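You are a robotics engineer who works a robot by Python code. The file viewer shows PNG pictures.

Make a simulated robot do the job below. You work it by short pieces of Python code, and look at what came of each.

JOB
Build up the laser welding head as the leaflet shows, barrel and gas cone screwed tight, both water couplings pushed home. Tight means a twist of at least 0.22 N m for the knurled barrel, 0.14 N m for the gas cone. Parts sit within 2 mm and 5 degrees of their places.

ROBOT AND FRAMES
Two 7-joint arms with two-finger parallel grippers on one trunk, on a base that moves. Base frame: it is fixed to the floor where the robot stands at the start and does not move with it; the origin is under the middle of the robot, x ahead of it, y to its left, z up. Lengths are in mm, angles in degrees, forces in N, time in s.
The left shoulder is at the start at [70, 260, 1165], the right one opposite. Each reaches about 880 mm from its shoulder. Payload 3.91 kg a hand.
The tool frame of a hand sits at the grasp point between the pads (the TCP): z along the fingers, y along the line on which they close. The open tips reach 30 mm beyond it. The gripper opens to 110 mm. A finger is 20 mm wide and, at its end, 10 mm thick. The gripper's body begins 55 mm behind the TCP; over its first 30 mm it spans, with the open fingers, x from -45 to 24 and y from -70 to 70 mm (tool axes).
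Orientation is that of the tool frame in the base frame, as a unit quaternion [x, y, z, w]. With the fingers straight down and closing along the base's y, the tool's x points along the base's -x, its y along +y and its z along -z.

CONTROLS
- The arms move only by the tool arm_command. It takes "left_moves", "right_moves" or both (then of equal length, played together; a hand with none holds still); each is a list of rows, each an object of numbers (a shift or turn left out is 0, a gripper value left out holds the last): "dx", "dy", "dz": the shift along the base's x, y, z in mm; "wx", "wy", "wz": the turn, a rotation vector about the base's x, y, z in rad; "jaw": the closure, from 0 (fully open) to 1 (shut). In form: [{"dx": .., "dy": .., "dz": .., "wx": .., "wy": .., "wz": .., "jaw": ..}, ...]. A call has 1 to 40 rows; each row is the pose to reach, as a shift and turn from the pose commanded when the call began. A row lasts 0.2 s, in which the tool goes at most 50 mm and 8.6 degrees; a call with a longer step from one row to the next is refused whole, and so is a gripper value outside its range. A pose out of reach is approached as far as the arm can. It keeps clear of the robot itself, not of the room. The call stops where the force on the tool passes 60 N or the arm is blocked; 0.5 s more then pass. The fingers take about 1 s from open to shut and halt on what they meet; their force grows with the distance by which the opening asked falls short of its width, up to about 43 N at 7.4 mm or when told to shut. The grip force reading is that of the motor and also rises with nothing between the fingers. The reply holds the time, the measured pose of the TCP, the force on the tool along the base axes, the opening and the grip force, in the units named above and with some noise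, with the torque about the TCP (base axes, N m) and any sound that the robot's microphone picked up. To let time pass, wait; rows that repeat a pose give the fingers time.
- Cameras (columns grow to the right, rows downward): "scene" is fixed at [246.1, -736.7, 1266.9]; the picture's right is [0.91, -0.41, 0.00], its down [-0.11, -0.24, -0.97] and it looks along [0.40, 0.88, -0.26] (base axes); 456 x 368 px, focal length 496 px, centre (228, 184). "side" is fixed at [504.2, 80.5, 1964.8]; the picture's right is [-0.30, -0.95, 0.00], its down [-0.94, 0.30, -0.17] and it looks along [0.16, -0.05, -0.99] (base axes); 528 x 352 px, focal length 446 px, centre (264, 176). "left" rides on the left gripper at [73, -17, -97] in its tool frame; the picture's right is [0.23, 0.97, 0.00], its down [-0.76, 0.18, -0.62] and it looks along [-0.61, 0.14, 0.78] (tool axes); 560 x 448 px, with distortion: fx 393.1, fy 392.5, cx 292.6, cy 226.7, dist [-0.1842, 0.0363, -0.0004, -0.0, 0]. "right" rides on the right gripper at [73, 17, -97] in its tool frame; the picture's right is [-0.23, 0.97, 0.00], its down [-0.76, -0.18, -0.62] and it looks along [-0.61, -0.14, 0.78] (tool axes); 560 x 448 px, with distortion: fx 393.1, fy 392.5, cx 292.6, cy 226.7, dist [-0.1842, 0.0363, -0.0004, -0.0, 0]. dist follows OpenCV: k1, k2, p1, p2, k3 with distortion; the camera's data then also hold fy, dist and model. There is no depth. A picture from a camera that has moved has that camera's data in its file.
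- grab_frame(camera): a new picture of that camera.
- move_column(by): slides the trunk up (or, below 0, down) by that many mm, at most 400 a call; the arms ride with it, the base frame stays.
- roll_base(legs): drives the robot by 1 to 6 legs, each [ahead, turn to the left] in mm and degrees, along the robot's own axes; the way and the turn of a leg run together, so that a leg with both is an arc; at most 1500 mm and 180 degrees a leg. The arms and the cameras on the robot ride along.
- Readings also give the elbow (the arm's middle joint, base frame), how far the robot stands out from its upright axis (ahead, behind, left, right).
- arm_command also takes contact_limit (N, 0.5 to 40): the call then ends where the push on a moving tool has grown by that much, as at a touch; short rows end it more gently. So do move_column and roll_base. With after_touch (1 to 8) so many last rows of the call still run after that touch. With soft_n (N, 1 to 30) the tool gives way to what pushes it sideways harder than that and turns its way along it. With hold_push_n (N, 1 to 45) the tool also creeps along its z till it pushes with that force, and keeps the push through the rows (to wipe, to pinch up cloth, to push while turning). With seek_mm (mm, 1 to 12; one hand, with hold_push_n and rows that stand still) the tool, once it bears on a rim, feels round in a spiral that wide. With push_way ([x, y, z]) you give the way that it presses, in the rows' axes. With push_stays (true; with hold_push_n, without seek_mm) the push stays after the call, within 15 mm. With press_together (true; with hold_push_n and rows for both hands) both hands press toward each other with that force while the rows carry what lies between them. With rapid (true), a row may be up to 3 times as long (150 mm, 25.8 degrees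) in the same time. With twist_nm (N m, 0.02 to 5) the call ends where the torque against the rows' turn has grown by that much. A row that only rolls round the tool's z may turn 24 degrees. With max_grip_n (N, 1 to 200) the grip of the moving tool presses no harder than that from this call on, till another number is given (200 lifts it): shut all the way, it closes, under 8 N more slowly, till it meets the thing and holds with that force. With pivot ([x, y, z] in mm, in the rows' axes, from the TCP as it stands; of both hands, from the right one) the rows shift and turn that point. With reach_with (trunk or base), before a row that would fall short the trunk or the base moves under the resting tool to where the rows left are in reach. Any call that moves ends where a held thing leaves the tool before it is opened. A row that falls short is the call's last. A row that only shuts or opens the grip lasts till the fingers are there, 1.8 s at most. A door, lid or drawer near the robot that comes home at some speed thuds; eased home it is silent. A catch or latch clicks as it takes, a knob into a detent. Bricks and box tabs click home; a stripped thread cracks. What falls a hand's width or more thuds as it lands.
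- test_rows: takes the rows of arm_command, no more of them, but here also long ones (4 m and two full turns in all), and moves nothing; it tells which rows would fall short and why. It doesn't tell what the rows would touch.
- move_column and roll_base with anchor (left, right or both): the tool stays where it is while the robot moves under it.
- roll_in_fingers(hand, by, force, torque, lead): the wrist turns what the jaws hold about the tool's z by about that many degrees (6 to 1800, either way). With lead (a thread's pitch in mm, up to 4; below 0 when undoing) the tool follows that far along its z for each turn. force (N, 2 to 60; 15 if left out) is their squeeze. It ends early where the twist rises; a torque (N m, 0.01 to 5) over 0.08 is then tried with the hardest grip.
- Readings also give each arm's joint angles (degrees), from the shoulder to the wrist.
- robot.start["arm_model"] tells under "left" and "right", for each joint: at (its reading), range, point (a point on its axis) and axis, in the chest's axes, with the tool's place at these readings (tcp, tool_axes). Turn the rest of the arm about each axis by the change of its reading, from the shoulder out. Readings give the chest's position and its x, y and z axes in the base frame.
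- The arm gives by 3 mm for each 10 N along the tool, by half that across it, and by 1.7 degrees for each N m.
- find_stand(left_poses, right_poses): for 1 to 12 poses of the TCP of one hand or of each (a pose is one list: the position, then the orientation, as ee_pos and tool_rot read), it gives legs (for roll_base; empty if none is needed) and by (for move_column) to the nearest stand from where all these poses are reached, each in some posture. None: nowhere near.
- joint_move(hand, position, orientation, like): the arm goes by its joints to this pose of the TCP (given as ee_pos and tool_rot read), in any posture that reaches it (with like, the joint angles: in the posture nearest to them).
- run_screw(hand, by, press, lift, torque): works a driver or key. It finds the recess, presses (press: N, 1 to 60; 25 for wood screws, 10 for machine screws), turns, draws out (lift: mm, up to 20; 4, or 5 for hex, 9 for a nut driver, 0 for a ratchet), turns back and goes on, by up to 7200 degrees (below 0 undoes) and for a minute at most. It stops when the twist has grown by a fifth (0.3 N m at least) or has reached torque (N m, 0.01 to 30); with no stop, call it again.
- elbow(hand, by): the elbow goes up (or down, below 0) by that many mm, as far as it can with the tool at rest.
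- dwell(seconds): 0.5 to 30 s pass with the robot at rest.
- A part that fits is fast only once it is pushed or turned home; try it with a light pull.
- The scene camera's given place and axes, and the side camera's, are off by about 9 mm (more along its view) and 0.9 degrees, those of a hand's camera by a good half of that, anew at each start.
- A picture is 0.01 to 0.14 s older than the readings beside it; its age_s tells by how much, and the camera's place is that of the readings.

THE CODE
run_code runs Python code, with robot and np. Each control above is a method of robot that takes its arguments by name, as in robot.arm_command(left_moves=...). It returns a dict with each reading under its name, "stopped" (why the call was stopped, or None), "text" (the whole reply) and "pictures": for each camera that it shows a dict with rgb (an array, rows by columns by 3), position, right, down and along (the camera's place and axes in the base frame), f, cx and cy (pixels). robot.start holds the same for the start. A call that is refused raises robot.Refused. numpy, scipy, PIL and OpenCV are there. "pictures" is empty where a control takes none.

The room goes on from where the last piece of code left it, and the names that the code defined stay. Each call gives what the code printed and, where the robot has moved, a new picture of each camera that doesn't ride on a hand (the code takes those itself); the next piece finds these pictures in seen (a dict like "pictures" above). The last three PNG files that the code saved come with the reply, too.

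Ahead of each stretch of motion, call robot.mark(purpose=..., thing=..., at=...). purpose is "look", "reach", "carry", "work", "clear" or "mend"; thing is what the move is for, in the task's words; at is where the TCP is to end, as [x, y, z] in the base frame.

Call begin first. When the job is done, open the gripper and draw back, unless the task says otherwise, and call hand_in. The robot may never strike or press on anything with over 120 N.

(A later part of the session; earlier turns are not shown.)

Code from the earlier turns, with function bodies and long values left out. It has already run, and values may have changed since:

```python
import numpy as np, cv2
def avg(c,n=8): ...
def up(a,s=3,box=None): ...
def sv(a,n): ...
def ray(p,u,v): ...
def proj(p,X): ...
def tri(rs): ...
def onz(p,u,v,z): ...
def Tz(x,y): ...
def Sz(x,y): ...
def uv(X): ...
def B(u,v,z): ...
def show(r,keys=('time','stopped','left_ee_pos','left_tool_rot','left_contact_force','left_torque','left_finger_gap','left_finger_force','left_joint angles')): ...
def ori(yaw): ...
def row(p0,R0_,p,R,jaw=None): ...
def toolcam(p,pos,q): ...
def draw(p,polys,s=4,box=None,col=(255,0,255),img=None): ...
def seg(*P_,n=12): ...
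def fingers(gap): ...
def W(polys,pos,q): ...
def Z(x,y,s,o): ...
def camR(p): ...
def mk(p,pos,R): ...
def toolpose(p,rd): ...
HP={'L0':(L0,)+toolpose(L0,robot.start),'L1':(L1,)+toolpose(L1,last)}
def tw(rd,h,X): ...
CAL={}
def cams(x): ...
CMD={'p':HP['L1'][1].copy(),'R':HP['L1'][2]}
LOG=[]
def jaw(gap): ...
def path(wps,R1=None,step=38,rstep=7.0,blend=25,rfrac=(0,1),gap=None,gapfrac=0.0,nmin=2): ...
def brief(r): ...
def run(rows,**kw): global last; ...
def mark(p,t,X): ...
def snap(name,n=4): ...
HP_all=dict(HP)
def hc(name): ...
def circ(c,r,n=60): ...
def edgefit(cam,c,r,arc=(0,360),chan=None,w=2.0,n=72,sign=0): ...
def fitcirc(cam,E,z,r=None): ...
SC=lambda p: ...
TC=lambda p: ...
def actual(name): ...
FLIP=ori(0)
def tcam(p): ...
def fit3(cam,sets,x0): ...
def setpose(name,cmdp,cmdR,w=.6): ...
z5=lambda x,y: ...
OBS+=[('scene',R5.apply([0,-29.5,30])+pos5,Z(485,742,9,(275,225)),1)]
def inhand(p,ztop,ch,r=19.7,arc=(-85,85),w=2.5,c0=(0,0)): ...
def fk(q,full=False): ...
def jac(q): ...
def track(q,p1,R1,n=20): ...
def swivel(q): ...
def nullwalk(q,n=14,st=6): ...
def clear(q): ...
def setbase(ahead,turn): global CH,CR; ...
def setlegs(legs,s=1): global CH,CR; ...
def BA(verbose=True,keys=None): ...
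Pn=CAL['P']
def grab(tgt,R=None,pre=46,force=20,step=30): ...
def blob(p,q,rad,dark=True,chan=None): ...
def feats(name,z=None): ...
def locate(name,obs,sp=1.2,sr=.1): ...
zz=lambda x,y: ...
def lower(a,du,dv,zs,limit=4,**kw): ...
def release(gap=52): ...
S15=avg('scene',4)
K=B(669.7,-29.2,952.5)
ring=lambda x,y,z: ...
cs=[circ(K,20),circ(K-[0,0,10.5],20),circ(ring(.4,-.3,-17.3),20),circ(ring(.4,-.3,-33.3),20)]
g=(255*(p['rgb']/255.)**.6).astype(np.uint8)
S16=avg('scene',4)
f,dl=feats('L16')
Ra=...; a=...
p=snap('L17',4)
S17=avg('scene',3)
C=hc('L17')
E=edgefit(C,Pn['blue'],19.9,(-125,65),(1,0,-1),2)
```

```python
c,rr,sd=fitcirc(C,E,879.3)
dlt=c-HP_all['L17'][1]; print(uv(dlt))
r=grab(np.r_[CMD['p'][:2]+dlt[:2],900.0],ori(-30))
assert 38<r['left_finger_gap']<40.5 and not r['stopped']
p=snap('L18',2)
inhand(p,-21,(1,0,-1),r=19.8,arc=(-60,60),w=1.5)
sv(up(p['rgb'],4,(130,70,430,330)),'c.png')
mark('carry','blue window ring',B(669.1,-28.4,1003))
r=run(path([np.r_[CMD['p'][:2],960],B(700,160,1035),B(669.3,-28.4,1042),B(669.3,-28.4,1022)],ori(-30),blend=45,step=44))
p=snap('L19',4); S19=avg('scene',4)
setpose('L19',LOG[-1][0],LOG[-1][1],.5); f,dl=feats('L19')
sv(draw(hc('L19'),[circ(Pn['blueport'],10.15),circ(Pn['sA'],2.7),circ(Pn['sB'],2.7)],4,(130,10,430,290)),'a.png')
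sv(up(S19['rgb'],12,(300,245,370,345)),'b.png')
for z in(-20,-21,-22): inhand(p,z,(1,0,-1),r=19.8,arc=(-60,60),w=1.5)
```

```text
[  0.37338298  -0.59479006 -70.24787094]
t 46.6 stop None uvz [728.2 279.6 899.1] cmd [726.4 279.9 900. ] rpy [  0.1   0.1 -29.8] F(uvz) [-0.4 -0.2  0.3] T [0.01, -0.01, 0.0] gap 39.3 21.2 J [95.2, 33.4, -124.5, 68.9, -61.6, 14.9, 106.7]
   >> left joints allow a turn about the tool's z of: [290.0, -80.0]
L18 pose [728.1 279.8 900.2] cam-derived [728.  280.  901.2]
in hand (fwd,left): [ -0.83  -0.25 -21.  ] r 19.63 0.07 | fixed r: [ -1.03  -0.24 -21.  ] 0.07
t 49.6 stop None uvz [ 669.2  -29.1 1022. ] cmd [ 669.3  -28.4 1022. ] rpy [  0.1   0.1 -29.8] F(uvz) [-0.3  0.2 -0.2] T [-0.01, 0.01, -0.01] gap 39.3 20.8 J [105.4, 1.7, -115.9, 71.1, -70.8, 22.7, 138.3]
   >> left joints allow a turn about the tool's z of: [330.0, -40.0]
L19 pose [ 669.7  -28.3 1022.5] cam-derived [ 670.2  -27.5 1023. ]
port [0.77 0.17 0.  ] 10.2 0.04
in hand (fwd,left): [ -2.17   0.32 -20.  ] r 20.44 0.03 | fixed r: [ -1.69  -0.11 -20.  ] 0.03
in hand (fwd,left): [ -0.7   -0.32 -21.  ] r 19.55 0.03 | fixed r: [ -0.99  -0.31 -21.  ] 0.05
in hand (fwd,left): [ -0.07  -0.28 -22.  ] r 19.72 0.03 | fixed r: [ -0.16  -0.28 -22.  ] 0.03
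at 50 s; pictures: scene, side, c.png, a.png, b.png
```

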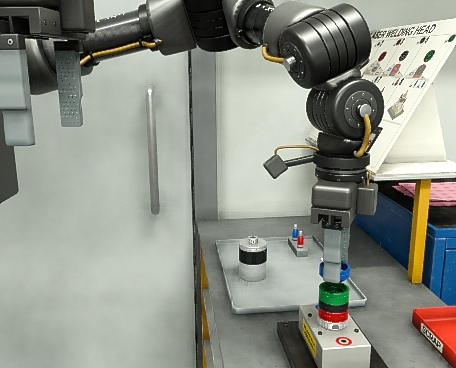

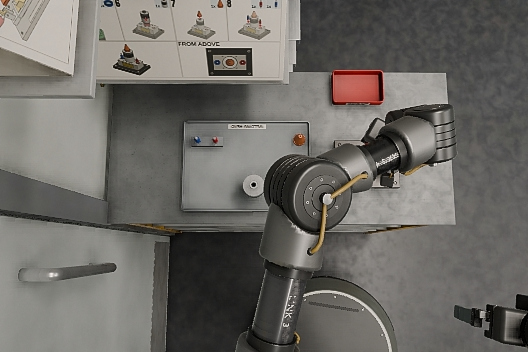

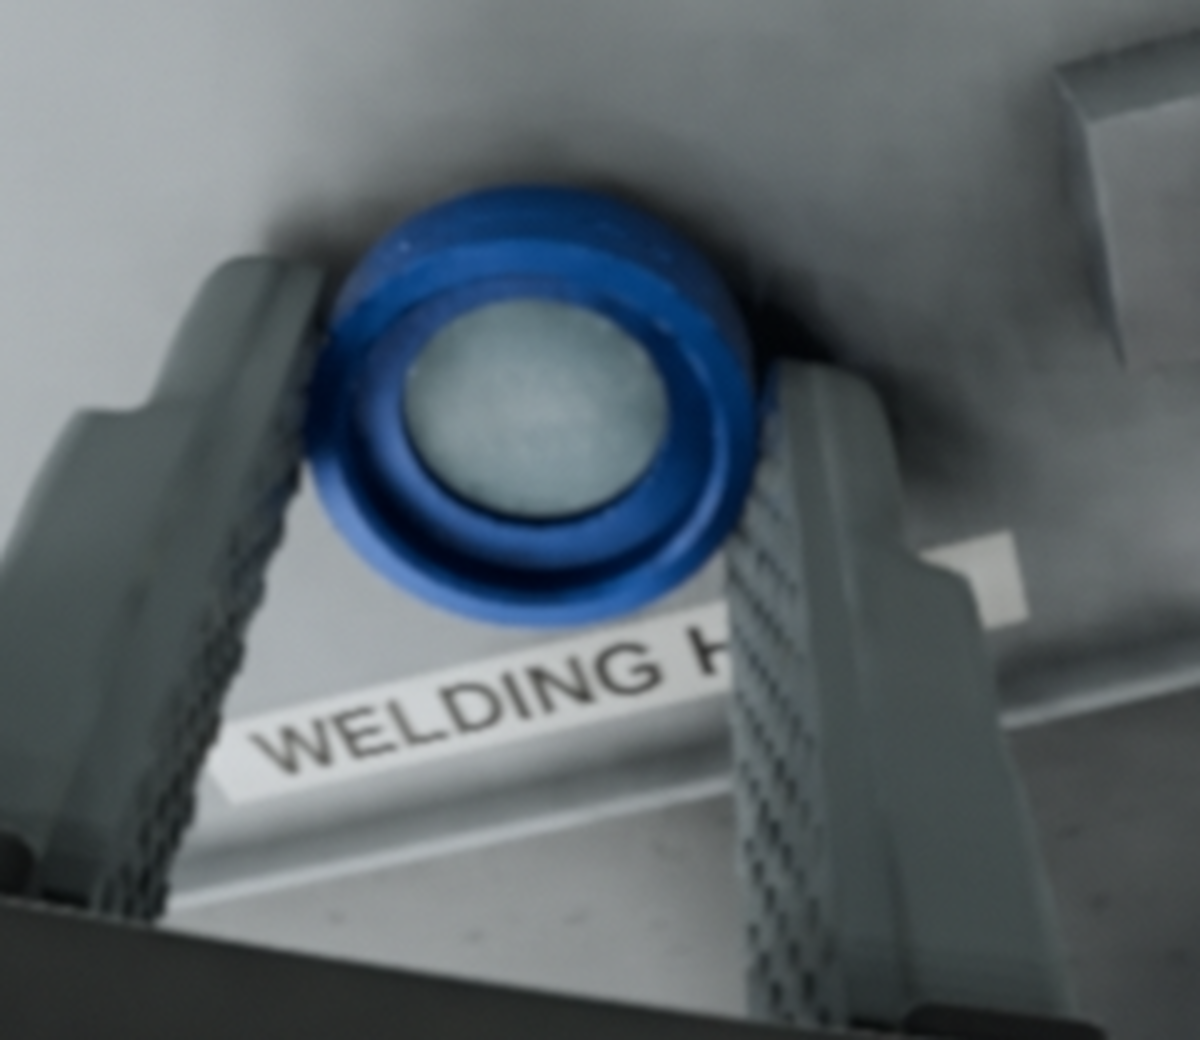

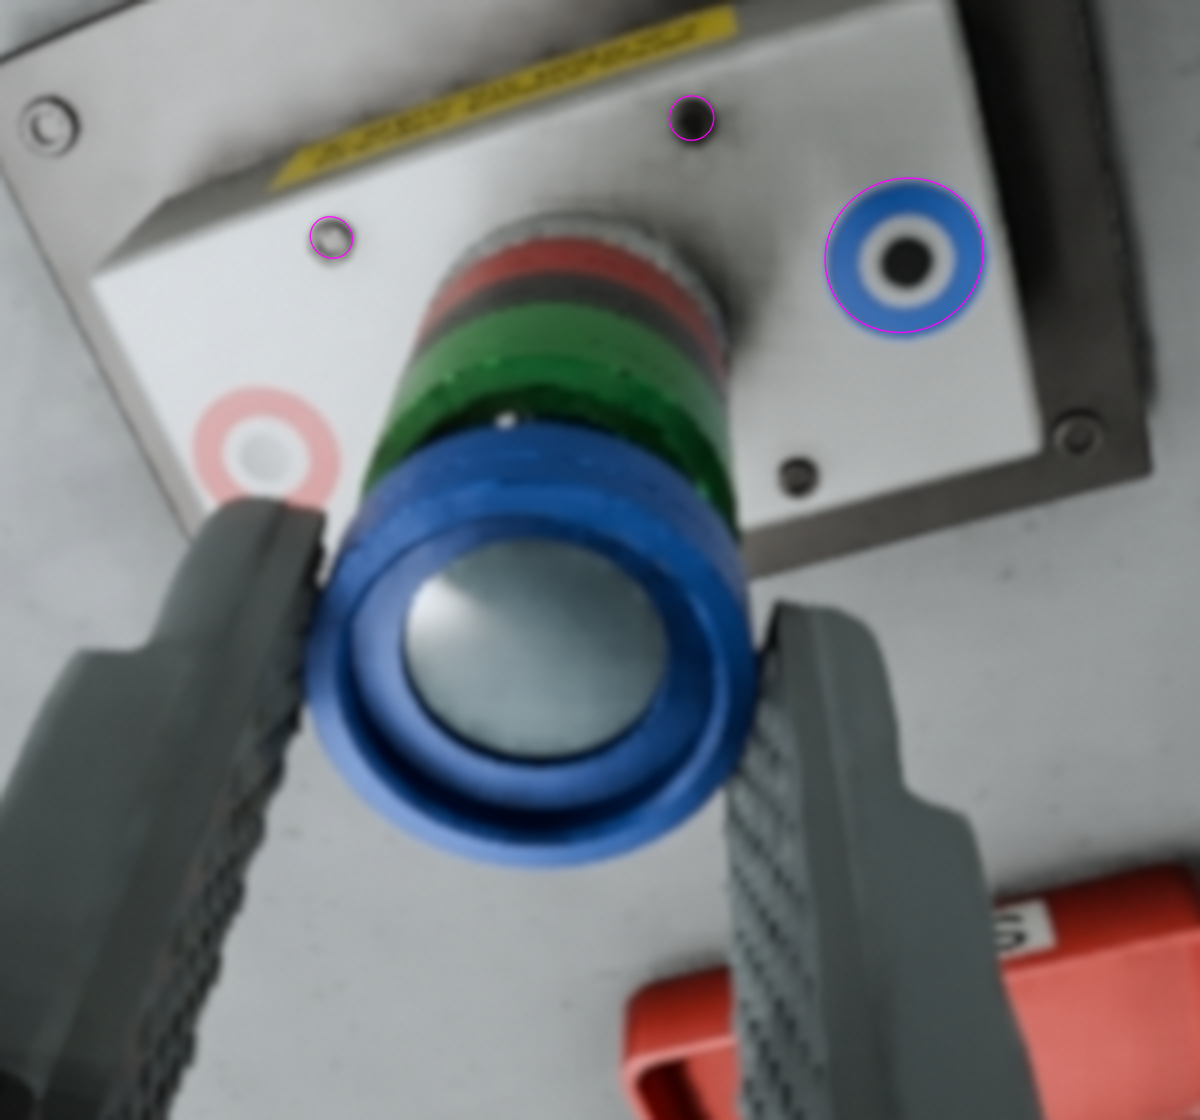

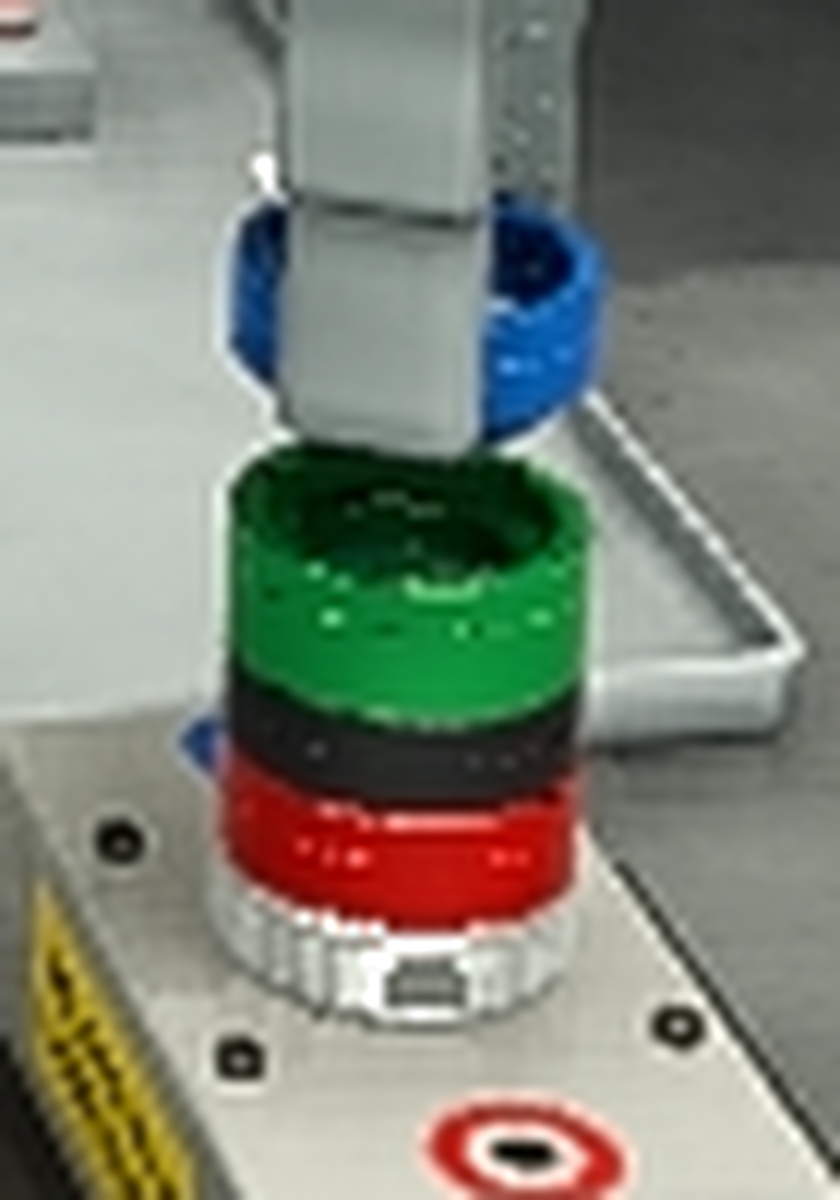

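```python
z19=lambda x,y:Z(x,y,4,(130,10))
a,Ra=locate('L19',[('blueport',f['blueport'],.2),('sA',z19(693,121),.4),('sB',z19(332,240),.4),('sD',z19(798,476),.5),('ps2',z19(1078,435),.7),('ps1',z19(49,126),.8),('bc4',z19(1043,453),1),('bodycorner',z19(90,282),1),('redport',z19(266,456),.5)])
ring=lambda x,y,z: a+(Ra*FLIP.inv()).apply(B(x,y,z))
dd=uv(B(669.1,-28.6,0)-ring(-.3,-.3,-22)); print(dd)
assert np.hypot(*dd[:2])<1.8
r=lower(a,dd[0],dd[1],(-4,-8,-11,-13,-15,-17,-18.5,-20,-21.5,-23))
p=snap('L20',3); S20=avg('scene',4)
setpose('L20',LOG[-1][0],LOG[-1][1],.5); f,dl=feats('L20')
sv(up(p['rgb'],4,(130,30,430,290)),'a.png'); sv(up(S20['rgb'],12,(300,245,370,345)),'b.png')
```

```text
L19 located [ 669.19  -28.41 1021.35] rot [-0.03  0.02  0.07] res [[0.0, -0.2], [0.1, 0.2], [-0.1, 0.2], [0.1, 0.6], [-0.3, -0.3], [0.1, 0.5], [-0.3, -1.3], [0.6, -1.6], [0.0, 0.3]]
[ 3.35898612e-01 -9.73568461e-02 -9.99351650e+02]
t 52.3 stop stopped in row 10 (left hand): the force on the tool changed by as much as was asked; the commanded pose now lies on the row's line, as far along as the tool got uvz [ 670.6  -29.9 1001.9] cmd [ 670.6  -29.9 1001.9] rpy [  0.1   0.1 -29.8] F(uvz) [-0.5  0.7  0.6] T [0.01, -0.01, -0.01] gap 39.3 20.8 J [103.4, 1.7, -116.2, 70.5, -70.0, 21.1, 138.0]
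   >> left joints allow a turn about the tool's z of: [330.0, -40.0]
   >> stopped in row 10 (left hand): the force on the tool changed by as much as was asked; the commanded pose now lies on the row's line, as far along as the tool got
L20 pose [ 670.7  -29.7 1002.9] cam-derived [ 670.8  -29.4 1004. ]
port [ 0.16 -0.99  0.  ] 10.11 0.03
at 52 s; pictures: scene, side, a.png, b.png
```

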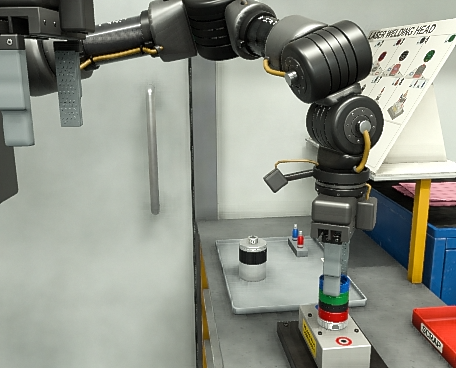

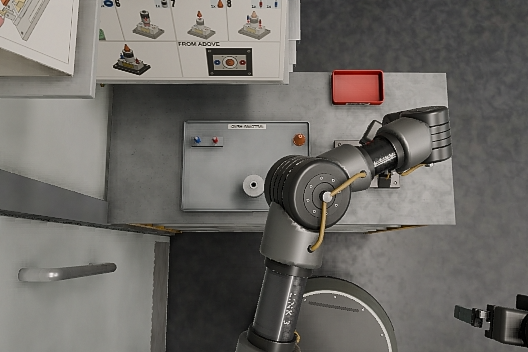

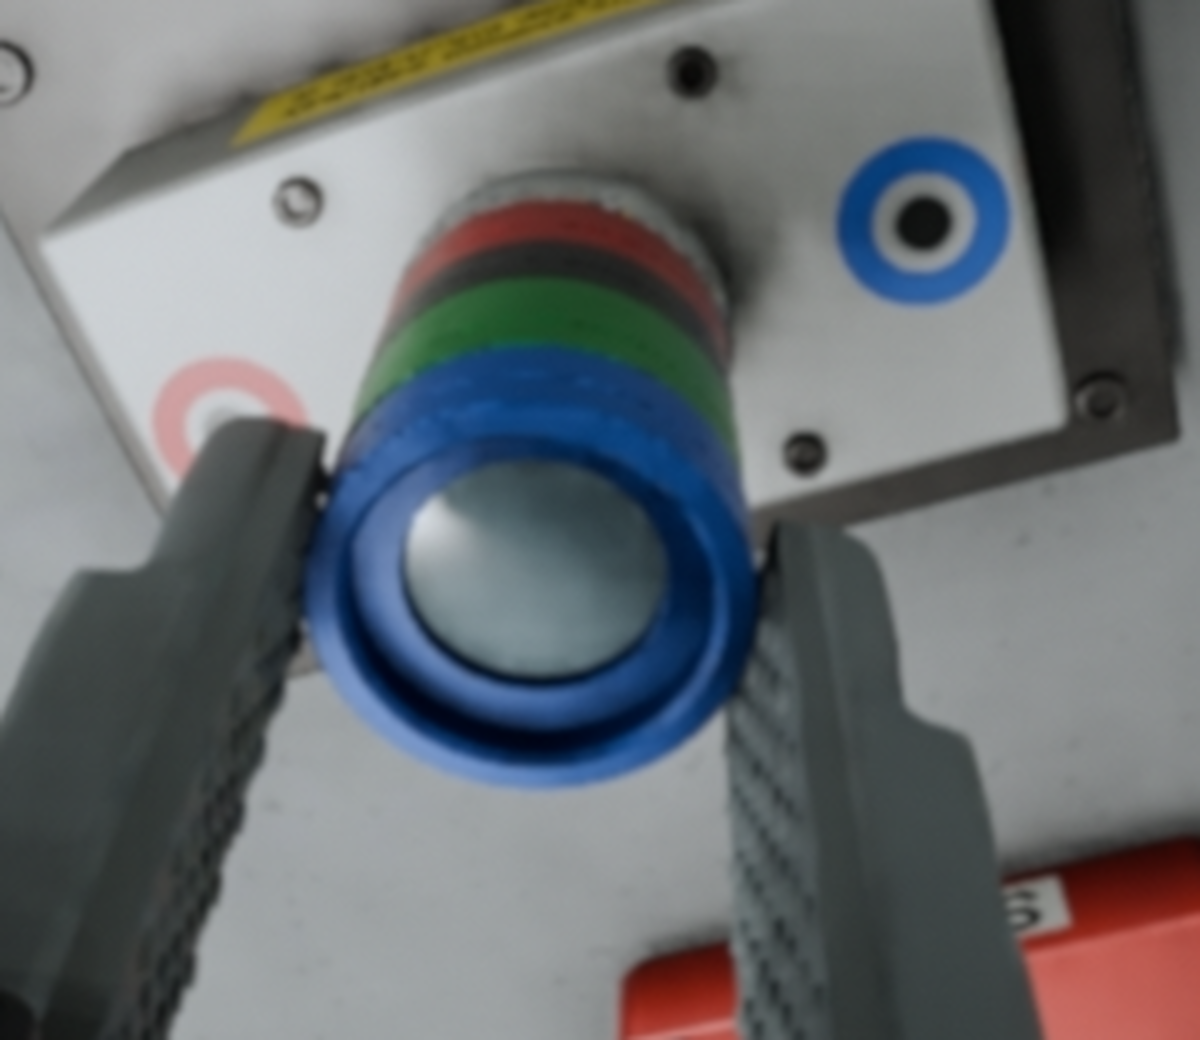

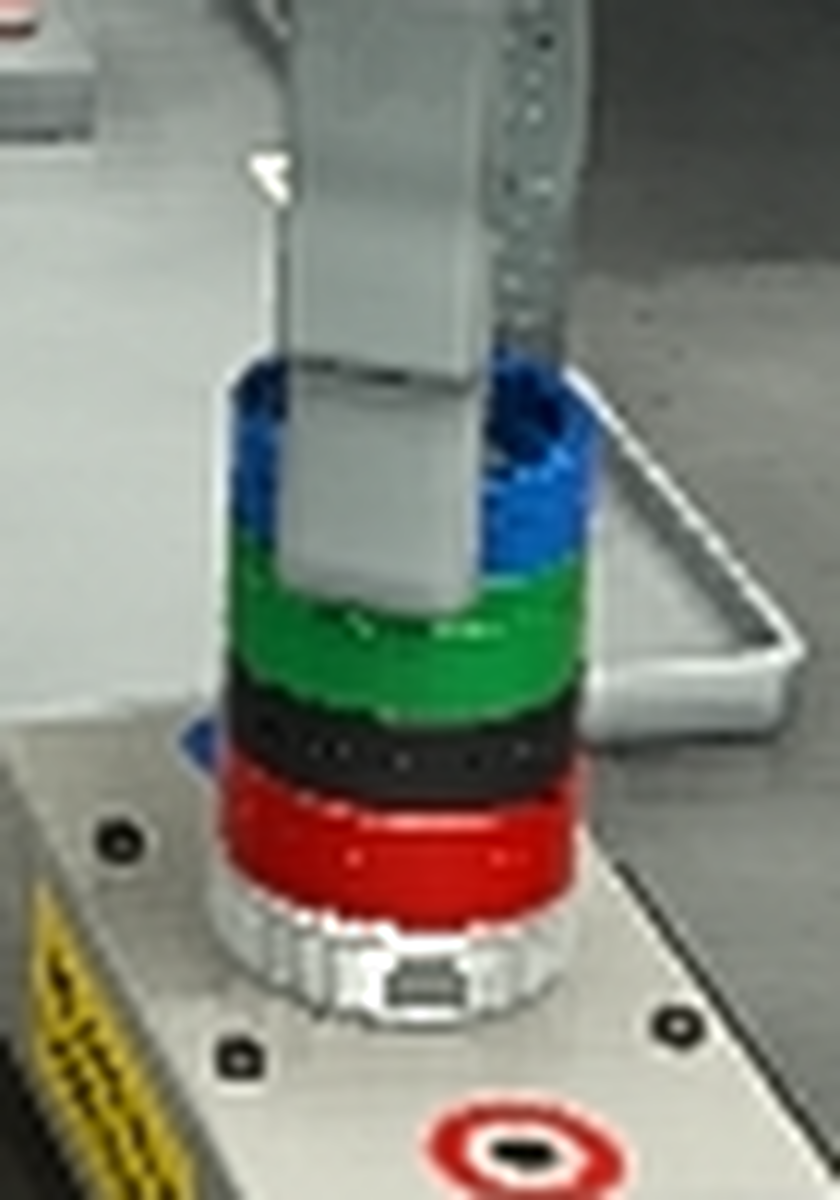

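```python
a20,Ra=locate('L20',[('blueport',f['blueport'],.2),('sA',zz(692,72),.4),('sB',zz(299,201),.4),('sD',zz(804,453),.5),('ps2',zz(1101,396),.7),('bc4',zz(1069,421),1),('bodycorner',zz(39,241),1)])
p13=HP_all['L13'][0]
sv(up(p13['rgb'],6,(0,0,200,180)),'a.png'); sv(up(S20['rgb'],16,(225,228,285,290)),'b.png')
p17=HP_all['L17'][0]
sv(up(p17['rgb'],7,(360,0,560,135)),'c.png')
```

```text
L20 located [ 669.9   -28.15 1002.77] rot [-0.   -0.02  0.03] res [[-0.0, -0.2], [-0.1, 0.0], [-0.1, 0.2], [0.3, 0.6], [-0.0, 0.5], [-0.4, 0.1], [0.7, -0.4]]
at 52 s; pictures: a.png, b.png, c.png
```

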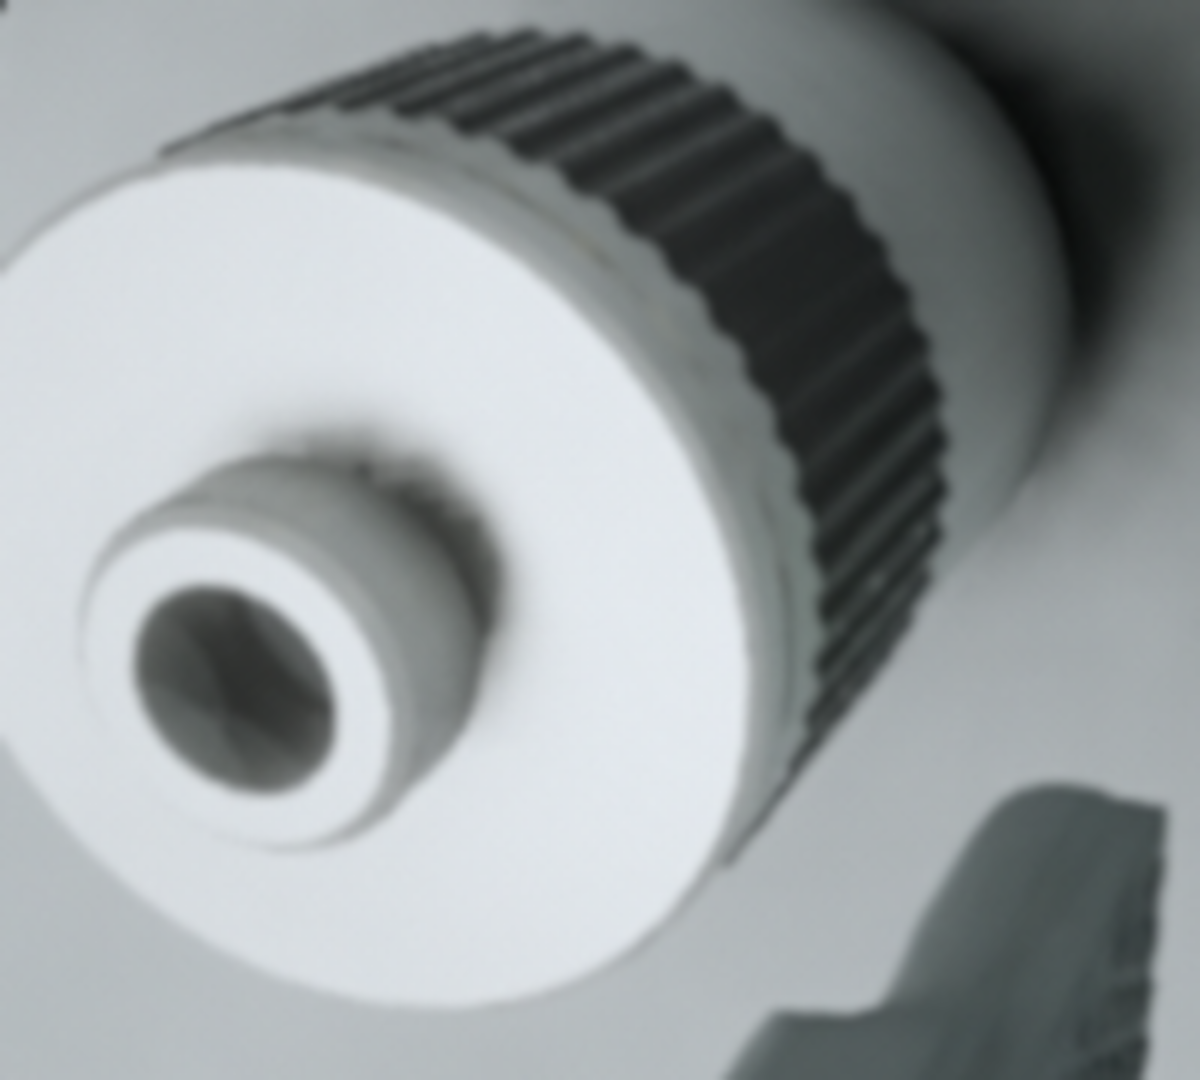

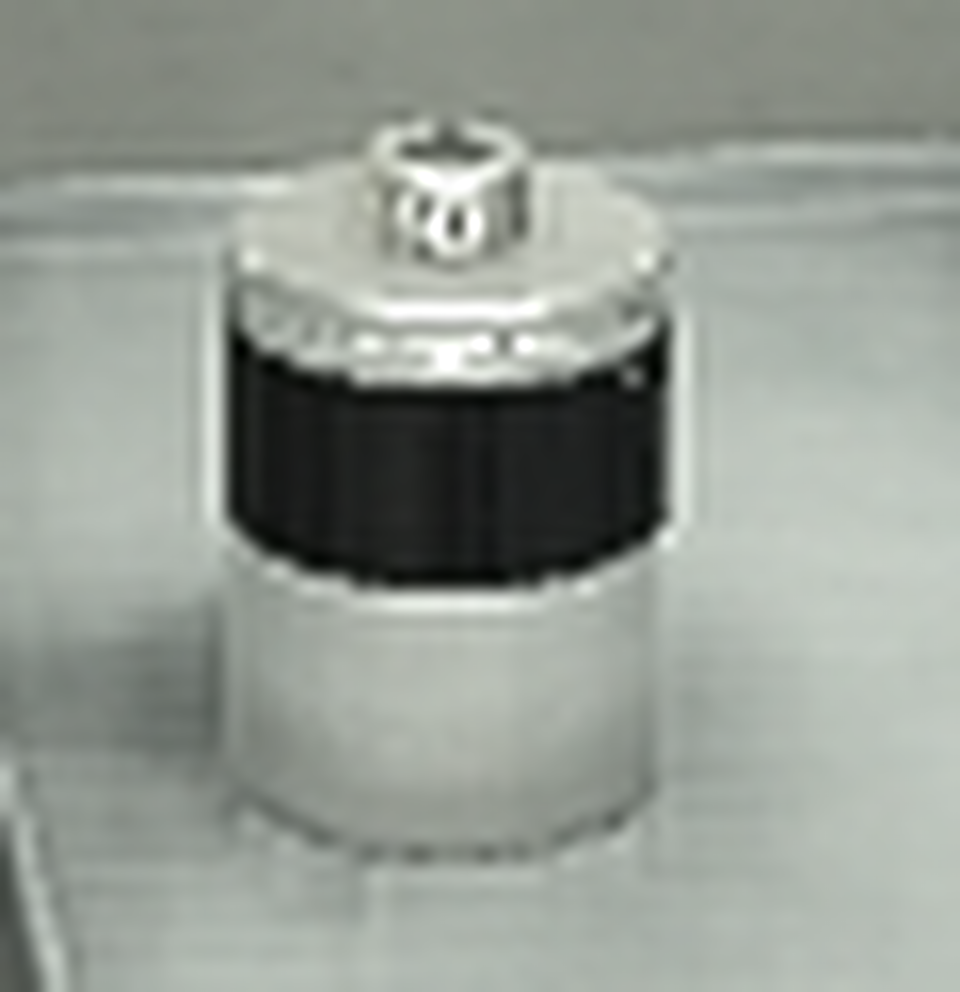

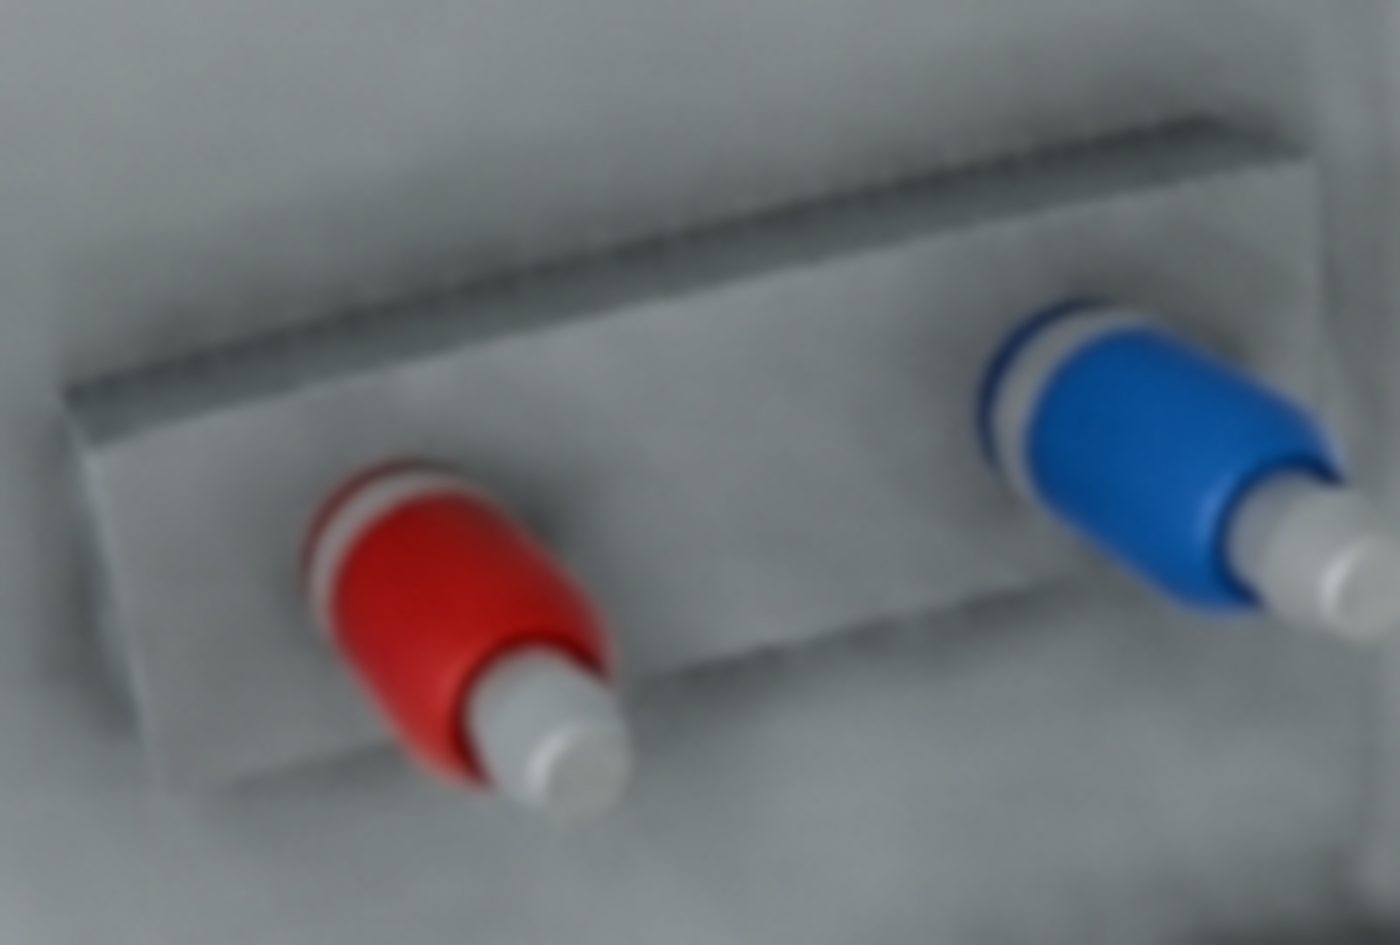

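```python
T20=avg('side',3)
for n in('L13','L17'): HP[n]=HP_all[n]
C=hc('L13'); Eg=edgefit(C,Pn['green'],19.9,(-125,65),(1,-1,1),1.3); OBS.append(('L13','green',proj(C,fitcirc(C,Eg,883.3)[0])[0],.4))
Eb=edgefit(C,Pn['blue'],19.9,(-100,40),(1,0,-1),1.5); OBS.append(('L13','blue',proj(C,fitcirc(C,Eb,879.3)[0])[0],.6))
OBS+=[('L13','cblue',Z(970,464,2,(0,0)),.7),('L13','lab3',Z(415,562,2,(0,0)),.8),('L13','nose',Z(235,690,6,(0,0)),.5),('scene','nose',Z(447,147,16,(225,228)),.4)]
C=hc('L17'); Eb=edgefit(C,Pn['blue'],19.9,(-125,65),(1,0,-1),2); OBS.append(('L17','blue',proj(C,fitcirc(C,Eb,879.3)[0])[0],.4))
OBS+=[('L17','ccred',Z(584,770,7,(360,0)),.4),('L17','cblue',Z(1372,592,7,(360,0)),.6),('L17','conetip',Z(32,484,2,(0,0)),.5),('L17','lab1',Z(728,304,2,(0,0)),.8),('L17','lab3',Z(391,394,2,(0,0)),.8)]
q=blob(T20,(253.5,185.5),3); print(q); OBS.append(('side','nose',q,.4))
BA(keys=('nose','cblue','ccred','conetip','blueport','redport','sA','sB','blue','green','lab1','lab3')); Pn=CAL['P']
C=hc('L13'); N=Pn['nose']
E=edgefit(C,N,5,(0,360),(1,1,1),1.5); print('bore',fitcirc(C,E,N[2])[1:],uv(fitcirc(C,E,N[2])[0]))
E=edgefit(C,N-[0,0,10],24,(-20,190),(-1,-1,-1),2.5)
for z in(929,930,931,932,933): c,rr,sd=fitcirc(C,E,z); print(z,uv(c).round(2),rr.round(2),sd.round(2))
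prof=[(0,8),(-10,9),(-10,24),(-12,26),(-17,26),(-42,26),(-79.5,25.5)]
cs=[circ(N+[0,0,z],r_) for z,r_ in prof]
sv(draw(C,cs,6,(0,0,200,180)),'a.png'); sv(draw(SC(S20),cs,16,(225,228,285,290)),'b.png')
```

```text
[253.22597914 184.27069475]
hand [ 1.47 11.87  2.07 -0.08 -0.53  0.31] [0.41 0.43 0.44 0.15 0.14 0.09]
blue [726.  280.2 879.2] [0.6 0.5 0.9]
blueport [668.9  16.4 916.8] [0.5 0.4 0.9]
cblue [723.5 393.  913. ] [0.8 0.6 1. ]
ccred [723.4 349.3 912.7] [0.8 0.5 1. ]
conetip [731.  139.2 905.9] [0.5 0.6 0.7]
green [655.7 308.1 883.2] [0.6 0.6 1.2]
lab1 [760.2 319.8 862.4] [0.9 0.6 1.3]
lab3 [759.8 223.9 863.3] [0.7 0.7 1.2]
nose [604.9 251.5 941.8] [0.5 0.7 0.8]
redport [669.3 -73.1 916.8] [0.5 0.5 0.8]
sA [644.3  -4.6 917.5] [0.4 0.4 0.7]
sB [644.4 -52.3 917.3] [0.4 0.5 0.7]
res tool [-10.  55.  30.] [0.3 2.4]
bore (np.float64(5.880245674531336), np.float64(0.02556734185297984)) [604.88946135 251.39264957 941.8092913 ]
929 [605.3 249.3 929. ] 25.68 0.04
930 [605.16 250.05 930.  ] 25.47 0.04
931 [605.02 250.8  931.  ] 25.25 0.04
932 [604.89 251.55 932.  ] 25.04 0.04
933 [604.75 252.31 933.  ] 24.83 0.04
at 52 s; pictures: a.png, b.png
```

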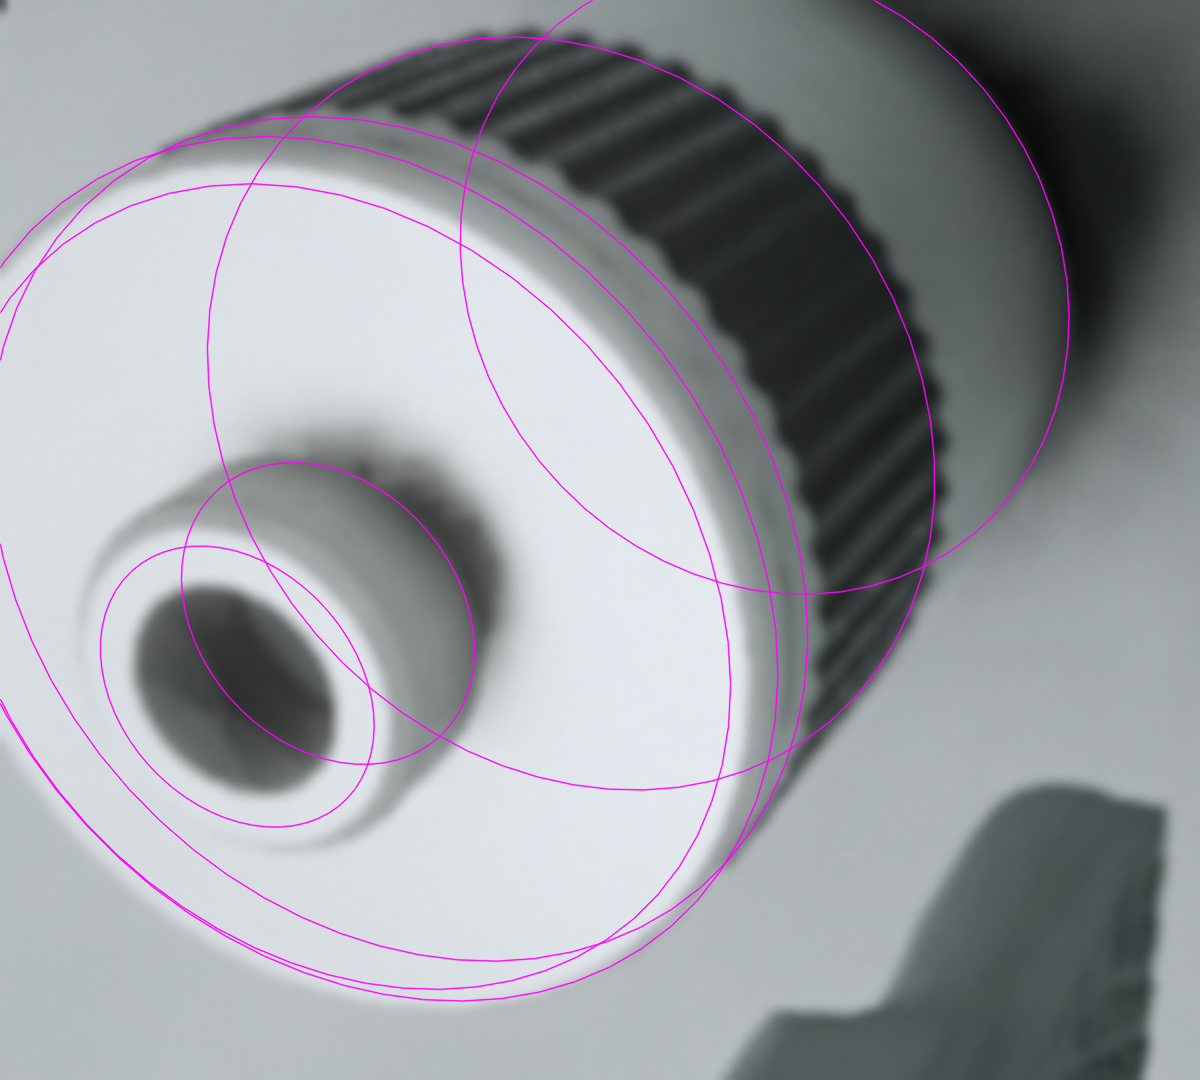

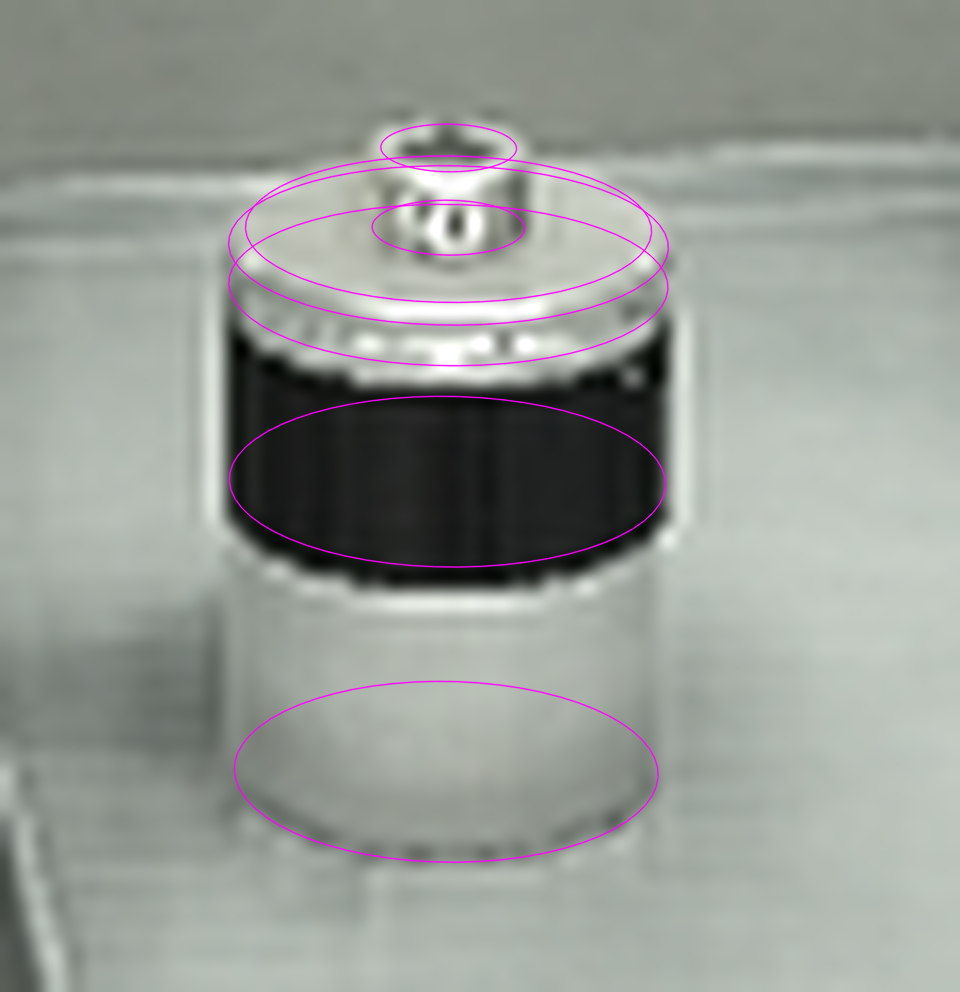

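```python
CMD['p']=a20.copy()
mark('clear','blue window ring',a20+[0,0,35])
r=run(release())
N=Pn['nose']
mark('reach','knurled barrel',np.r_[N[:2],928])
rows=path([a20+[0,0,45],B(610,225,1020),np.r_[N[:2],985]],ori(-12),blend=40,step=44,gap=70,gapfrac=.25,rfrac=(.15,.9))
print(robot.test_rows(left_moves=rows)['text'])
r=run(rows)
p=snap('L21',4); S21=avg('scene',3)
setpose('L21',LOG[-1][0],LOG[-1][1],.5); C=hc('L21')
E=edgefit(C,N,5.9,(0,360),(1,1,1),2.5); c,rr,sd=fitcirc(C,E,N[2]); print('bore',uv(c).round(2),rr,sd)
E=edgefit(C,np.r_[c[:2],931.8],25,(0,360),(-1,-1,-1),1.5)
for z in(931,932,933): c2,rr,sd=fitcirc(C,E,z); print(z,uv(c2).round(2),rr.round(2),sd.round(2))
print(uv(HP_all['L21'][1]))
sv(draw(C,[circ(N,5.9),circ(N-[0,0,10],25)],2),'a.png'); sv(up(S21['rgb'],12,(300,245,370,345)),'b.png')
```

```text
t 53.0 stop None uvz [ 670.5  -29.9 1001.5] cmd [ 669.9  -28.1 1002.8] rpy [  0.1   0.1 -29.8] F(uvz) [-0.  -0.5  0. ] T [0.0, 0.01, 0.05] gap 52.1 0.1 J [103.3, 1.7, -116.1, 70.5, -70.0, 21.0, 138.1]
   >> left joints allow a turn about the tool's z of: [330.0, -40.0]
every row is in reach
t 55.5 stop None uvz [605.7 249.5 981.9] cmd [604.9 251.5 985. ] rpy [  0.2  -0.1 -12.2] F(uvz) [ 1.3 -0.1  0.5] T [-0.02, -0.02, -0.01] gap 70.2 0.0 J [107.3, 44.8, -119.5, 109.3, -70.1, 5.8, 148.7]
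   >> left joints allow a turn about the tool's z of: [320.0, -20.0]
L21 pose [605.9 250.2 983.4] cam-derived [606.1 250.9 984.9]
bore [604.58 251.66 941.81] 5.881366967540647 0.03815346331877866
931 [604.51 251.53 931.  ] 25.48 0.37
932 [604.02 251.6  932.  ] 25.31 0.37
933 [603.53 251.67 933.  ] 25.14 0.37
[605.36409899 250.84683887 984.19878235]
at 55 s; pictures: scene, side, a.png, b.png
```

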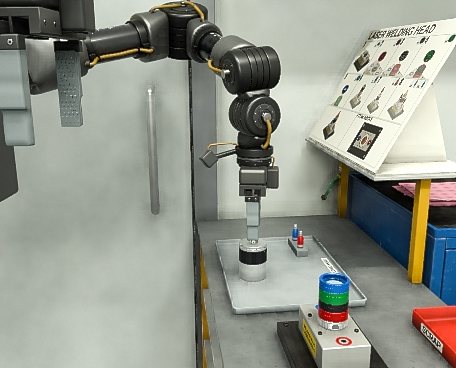

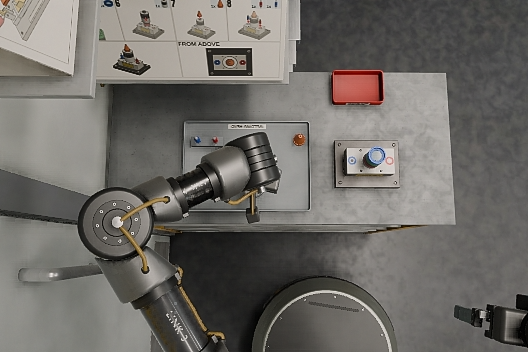

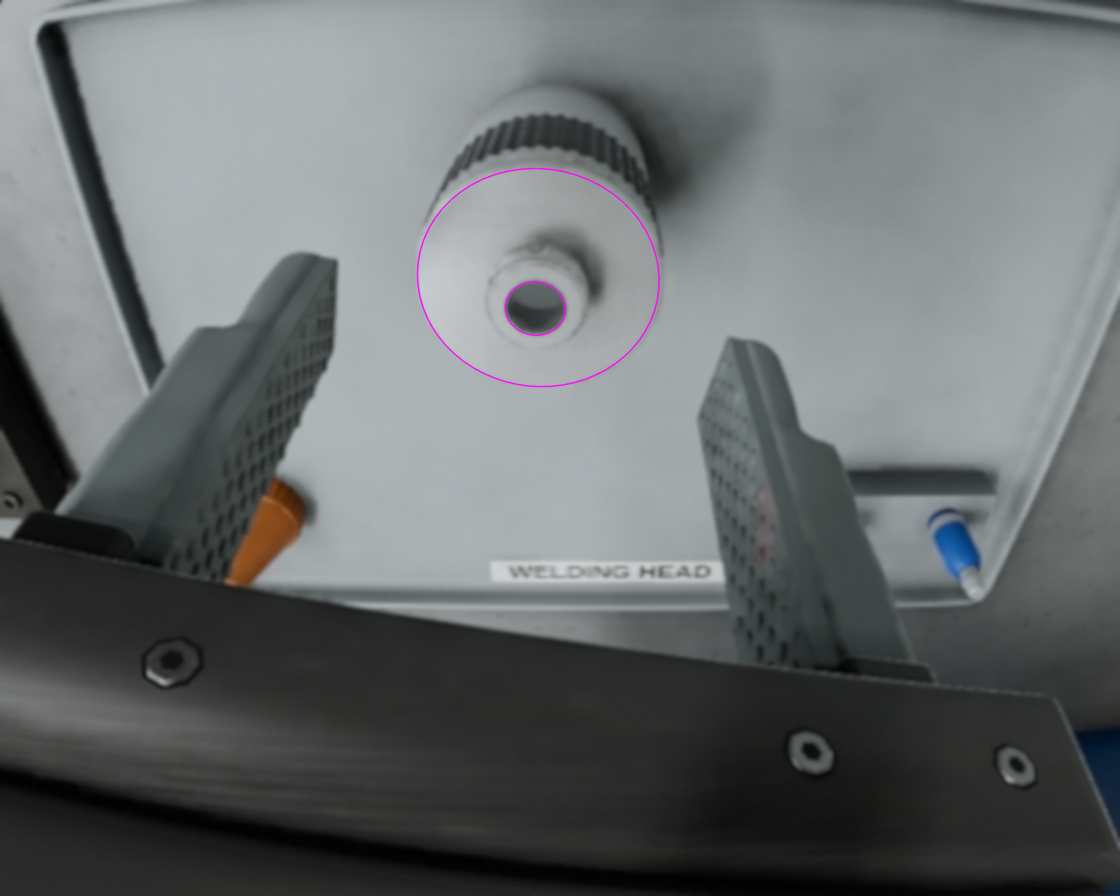

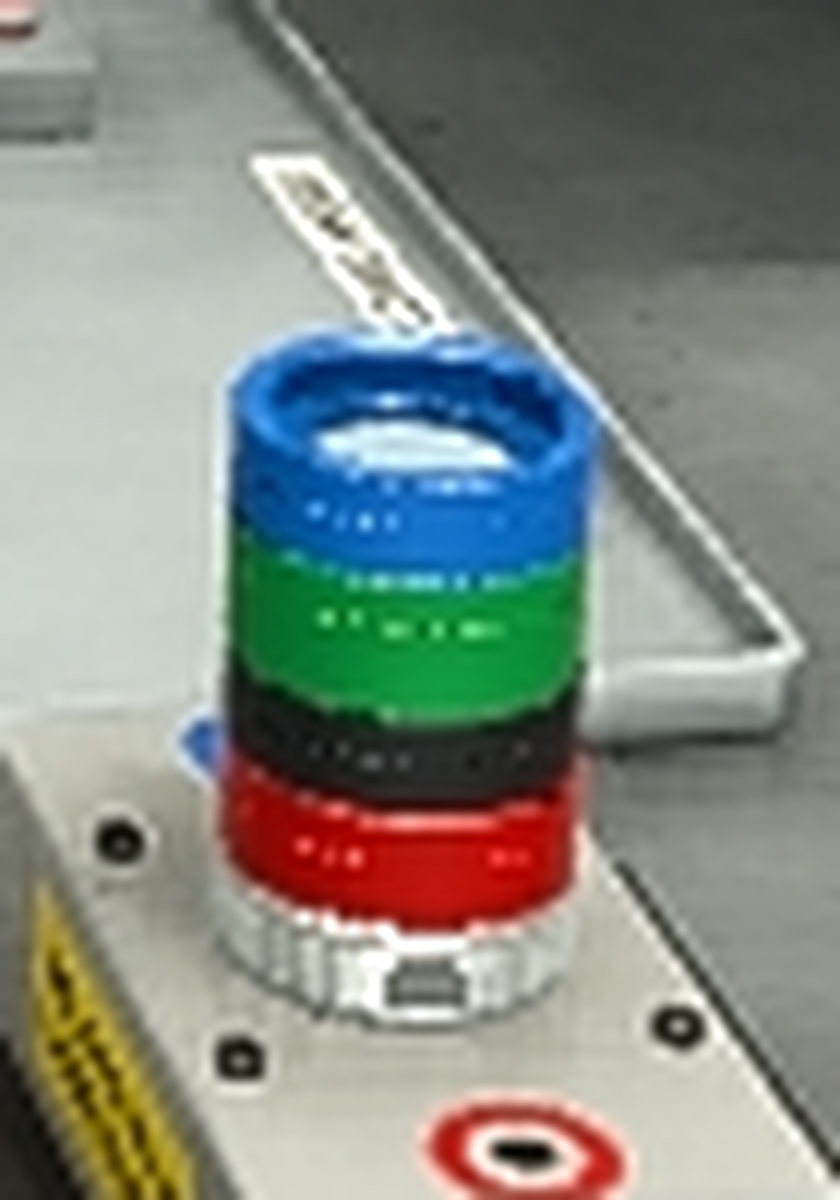

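```python
dlt=c-HP_all['L21'][1]; print(uv(dlt))
r=grab(np.r_[CMD['p'][:2]+dlt[:2],928.5],ori(-12),force=30)
assert 49<r['left_finger_gap']<54 and not r['stopped']
p=snap('L22',3)
def borehand(p,z=13.5):
    Ct=tcam(p); E=edgefit(Ct,B(0,0,z),5.9,(0,360),(1,1,1),2.5)
    for zz_ in(z-1,z,z+1):
        c,rr,sd=fitcirc(Ct,E,zz_); print('bore in hand',uv(c).round(2),rr.round(3),sd.round(2))
borehand(p)
sv(up(p['rgb'],4,(130,70,430,330)),'c.png')
mark('carry','knurled barrel',B(669.1,-28.4,990))
r=run(path([np.r_[CMD['p'][:2],990],B(650,90,1078),B(669.1,-28.4,1080),B(669.1,-28.4,1058)],ori(-12),blend=45,step=42))
p=snap('L23',4); S23=avg('scene',4)
setpose('L23',LOG[-1][0],LOG[-1][1],.5); f,dl=feats('L23'); borehand(p)
sv(draw(hc('L23'),[circ(Pn['blueport'],10.15),circ(Pn['sA'],2.7),circ(Pn['sB'],2.7)],4,(130,0,430,290)),'a.png')
sv(up(S23['rgb'],10,(295,205,375,345)),'b.png')
```

```text
[ -0.77927876   0.80835275 -42.38949105]
t 57.7 stop None uvz [605.6 250.6 926.5] cmd [604.1 252.3 928.5] rpy [  0.2  -0.  -12.2] F(uvz) [-0.   0.1 -0.3] T [-0.02, 0.03, 0.01] gap 50.8 25.9 J [99.8, 44.1, -120.2, 106.2, -65.8, 0.3, 146.6]
   >> left joints allow a turn about the tool's z of: [320.0, -20.0]
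L22 pose [605.6 251.  926.4] cam-derived [605.7 251.4 926.4]
bore in hand [ 2.02 -0.15 12.5 ] 6.018 0.13
bore in hand [ 1.09 -0.21 13.5 ] 5.945 0.13
bore in hand [ 0.16 -0.27 14.5 ] 5.872 0.13
t 60.6 stop None uvz [ 669.3  -29.  1057. ] cmd [ 669.1  -28.4 1058. ] rpy [  0.2  -0.  -12.2] F(uvz) [ 0.   0.5 -1.5] T [0.0, 0.02, -0.03] gap 50.8 25.8 J [109.6, 1.6, -116.4, 71.7, -71.7, 26.5, 156.1]
   >> left joints allow a turn about the tool's z of: [350.0, -20.0]
L23 pose [ 669.7  -28.4 1057.8] cam-derived [ 670.1  -27.7 1058.6]
port [ 0.8  -0.15  0.  ] 10.13 0.04
bore in hand [ 2.04 -0.16 12.5 ] 6.029 0.12
bore in hand [ 1.11 -0.22 13.5 ] 5.956 0.11
bore in hand [ 0.18 -0.28 14.5 ] 5.883 0.11
at 61 s; pictures: scene, side, c.png, a.png, b.png
```

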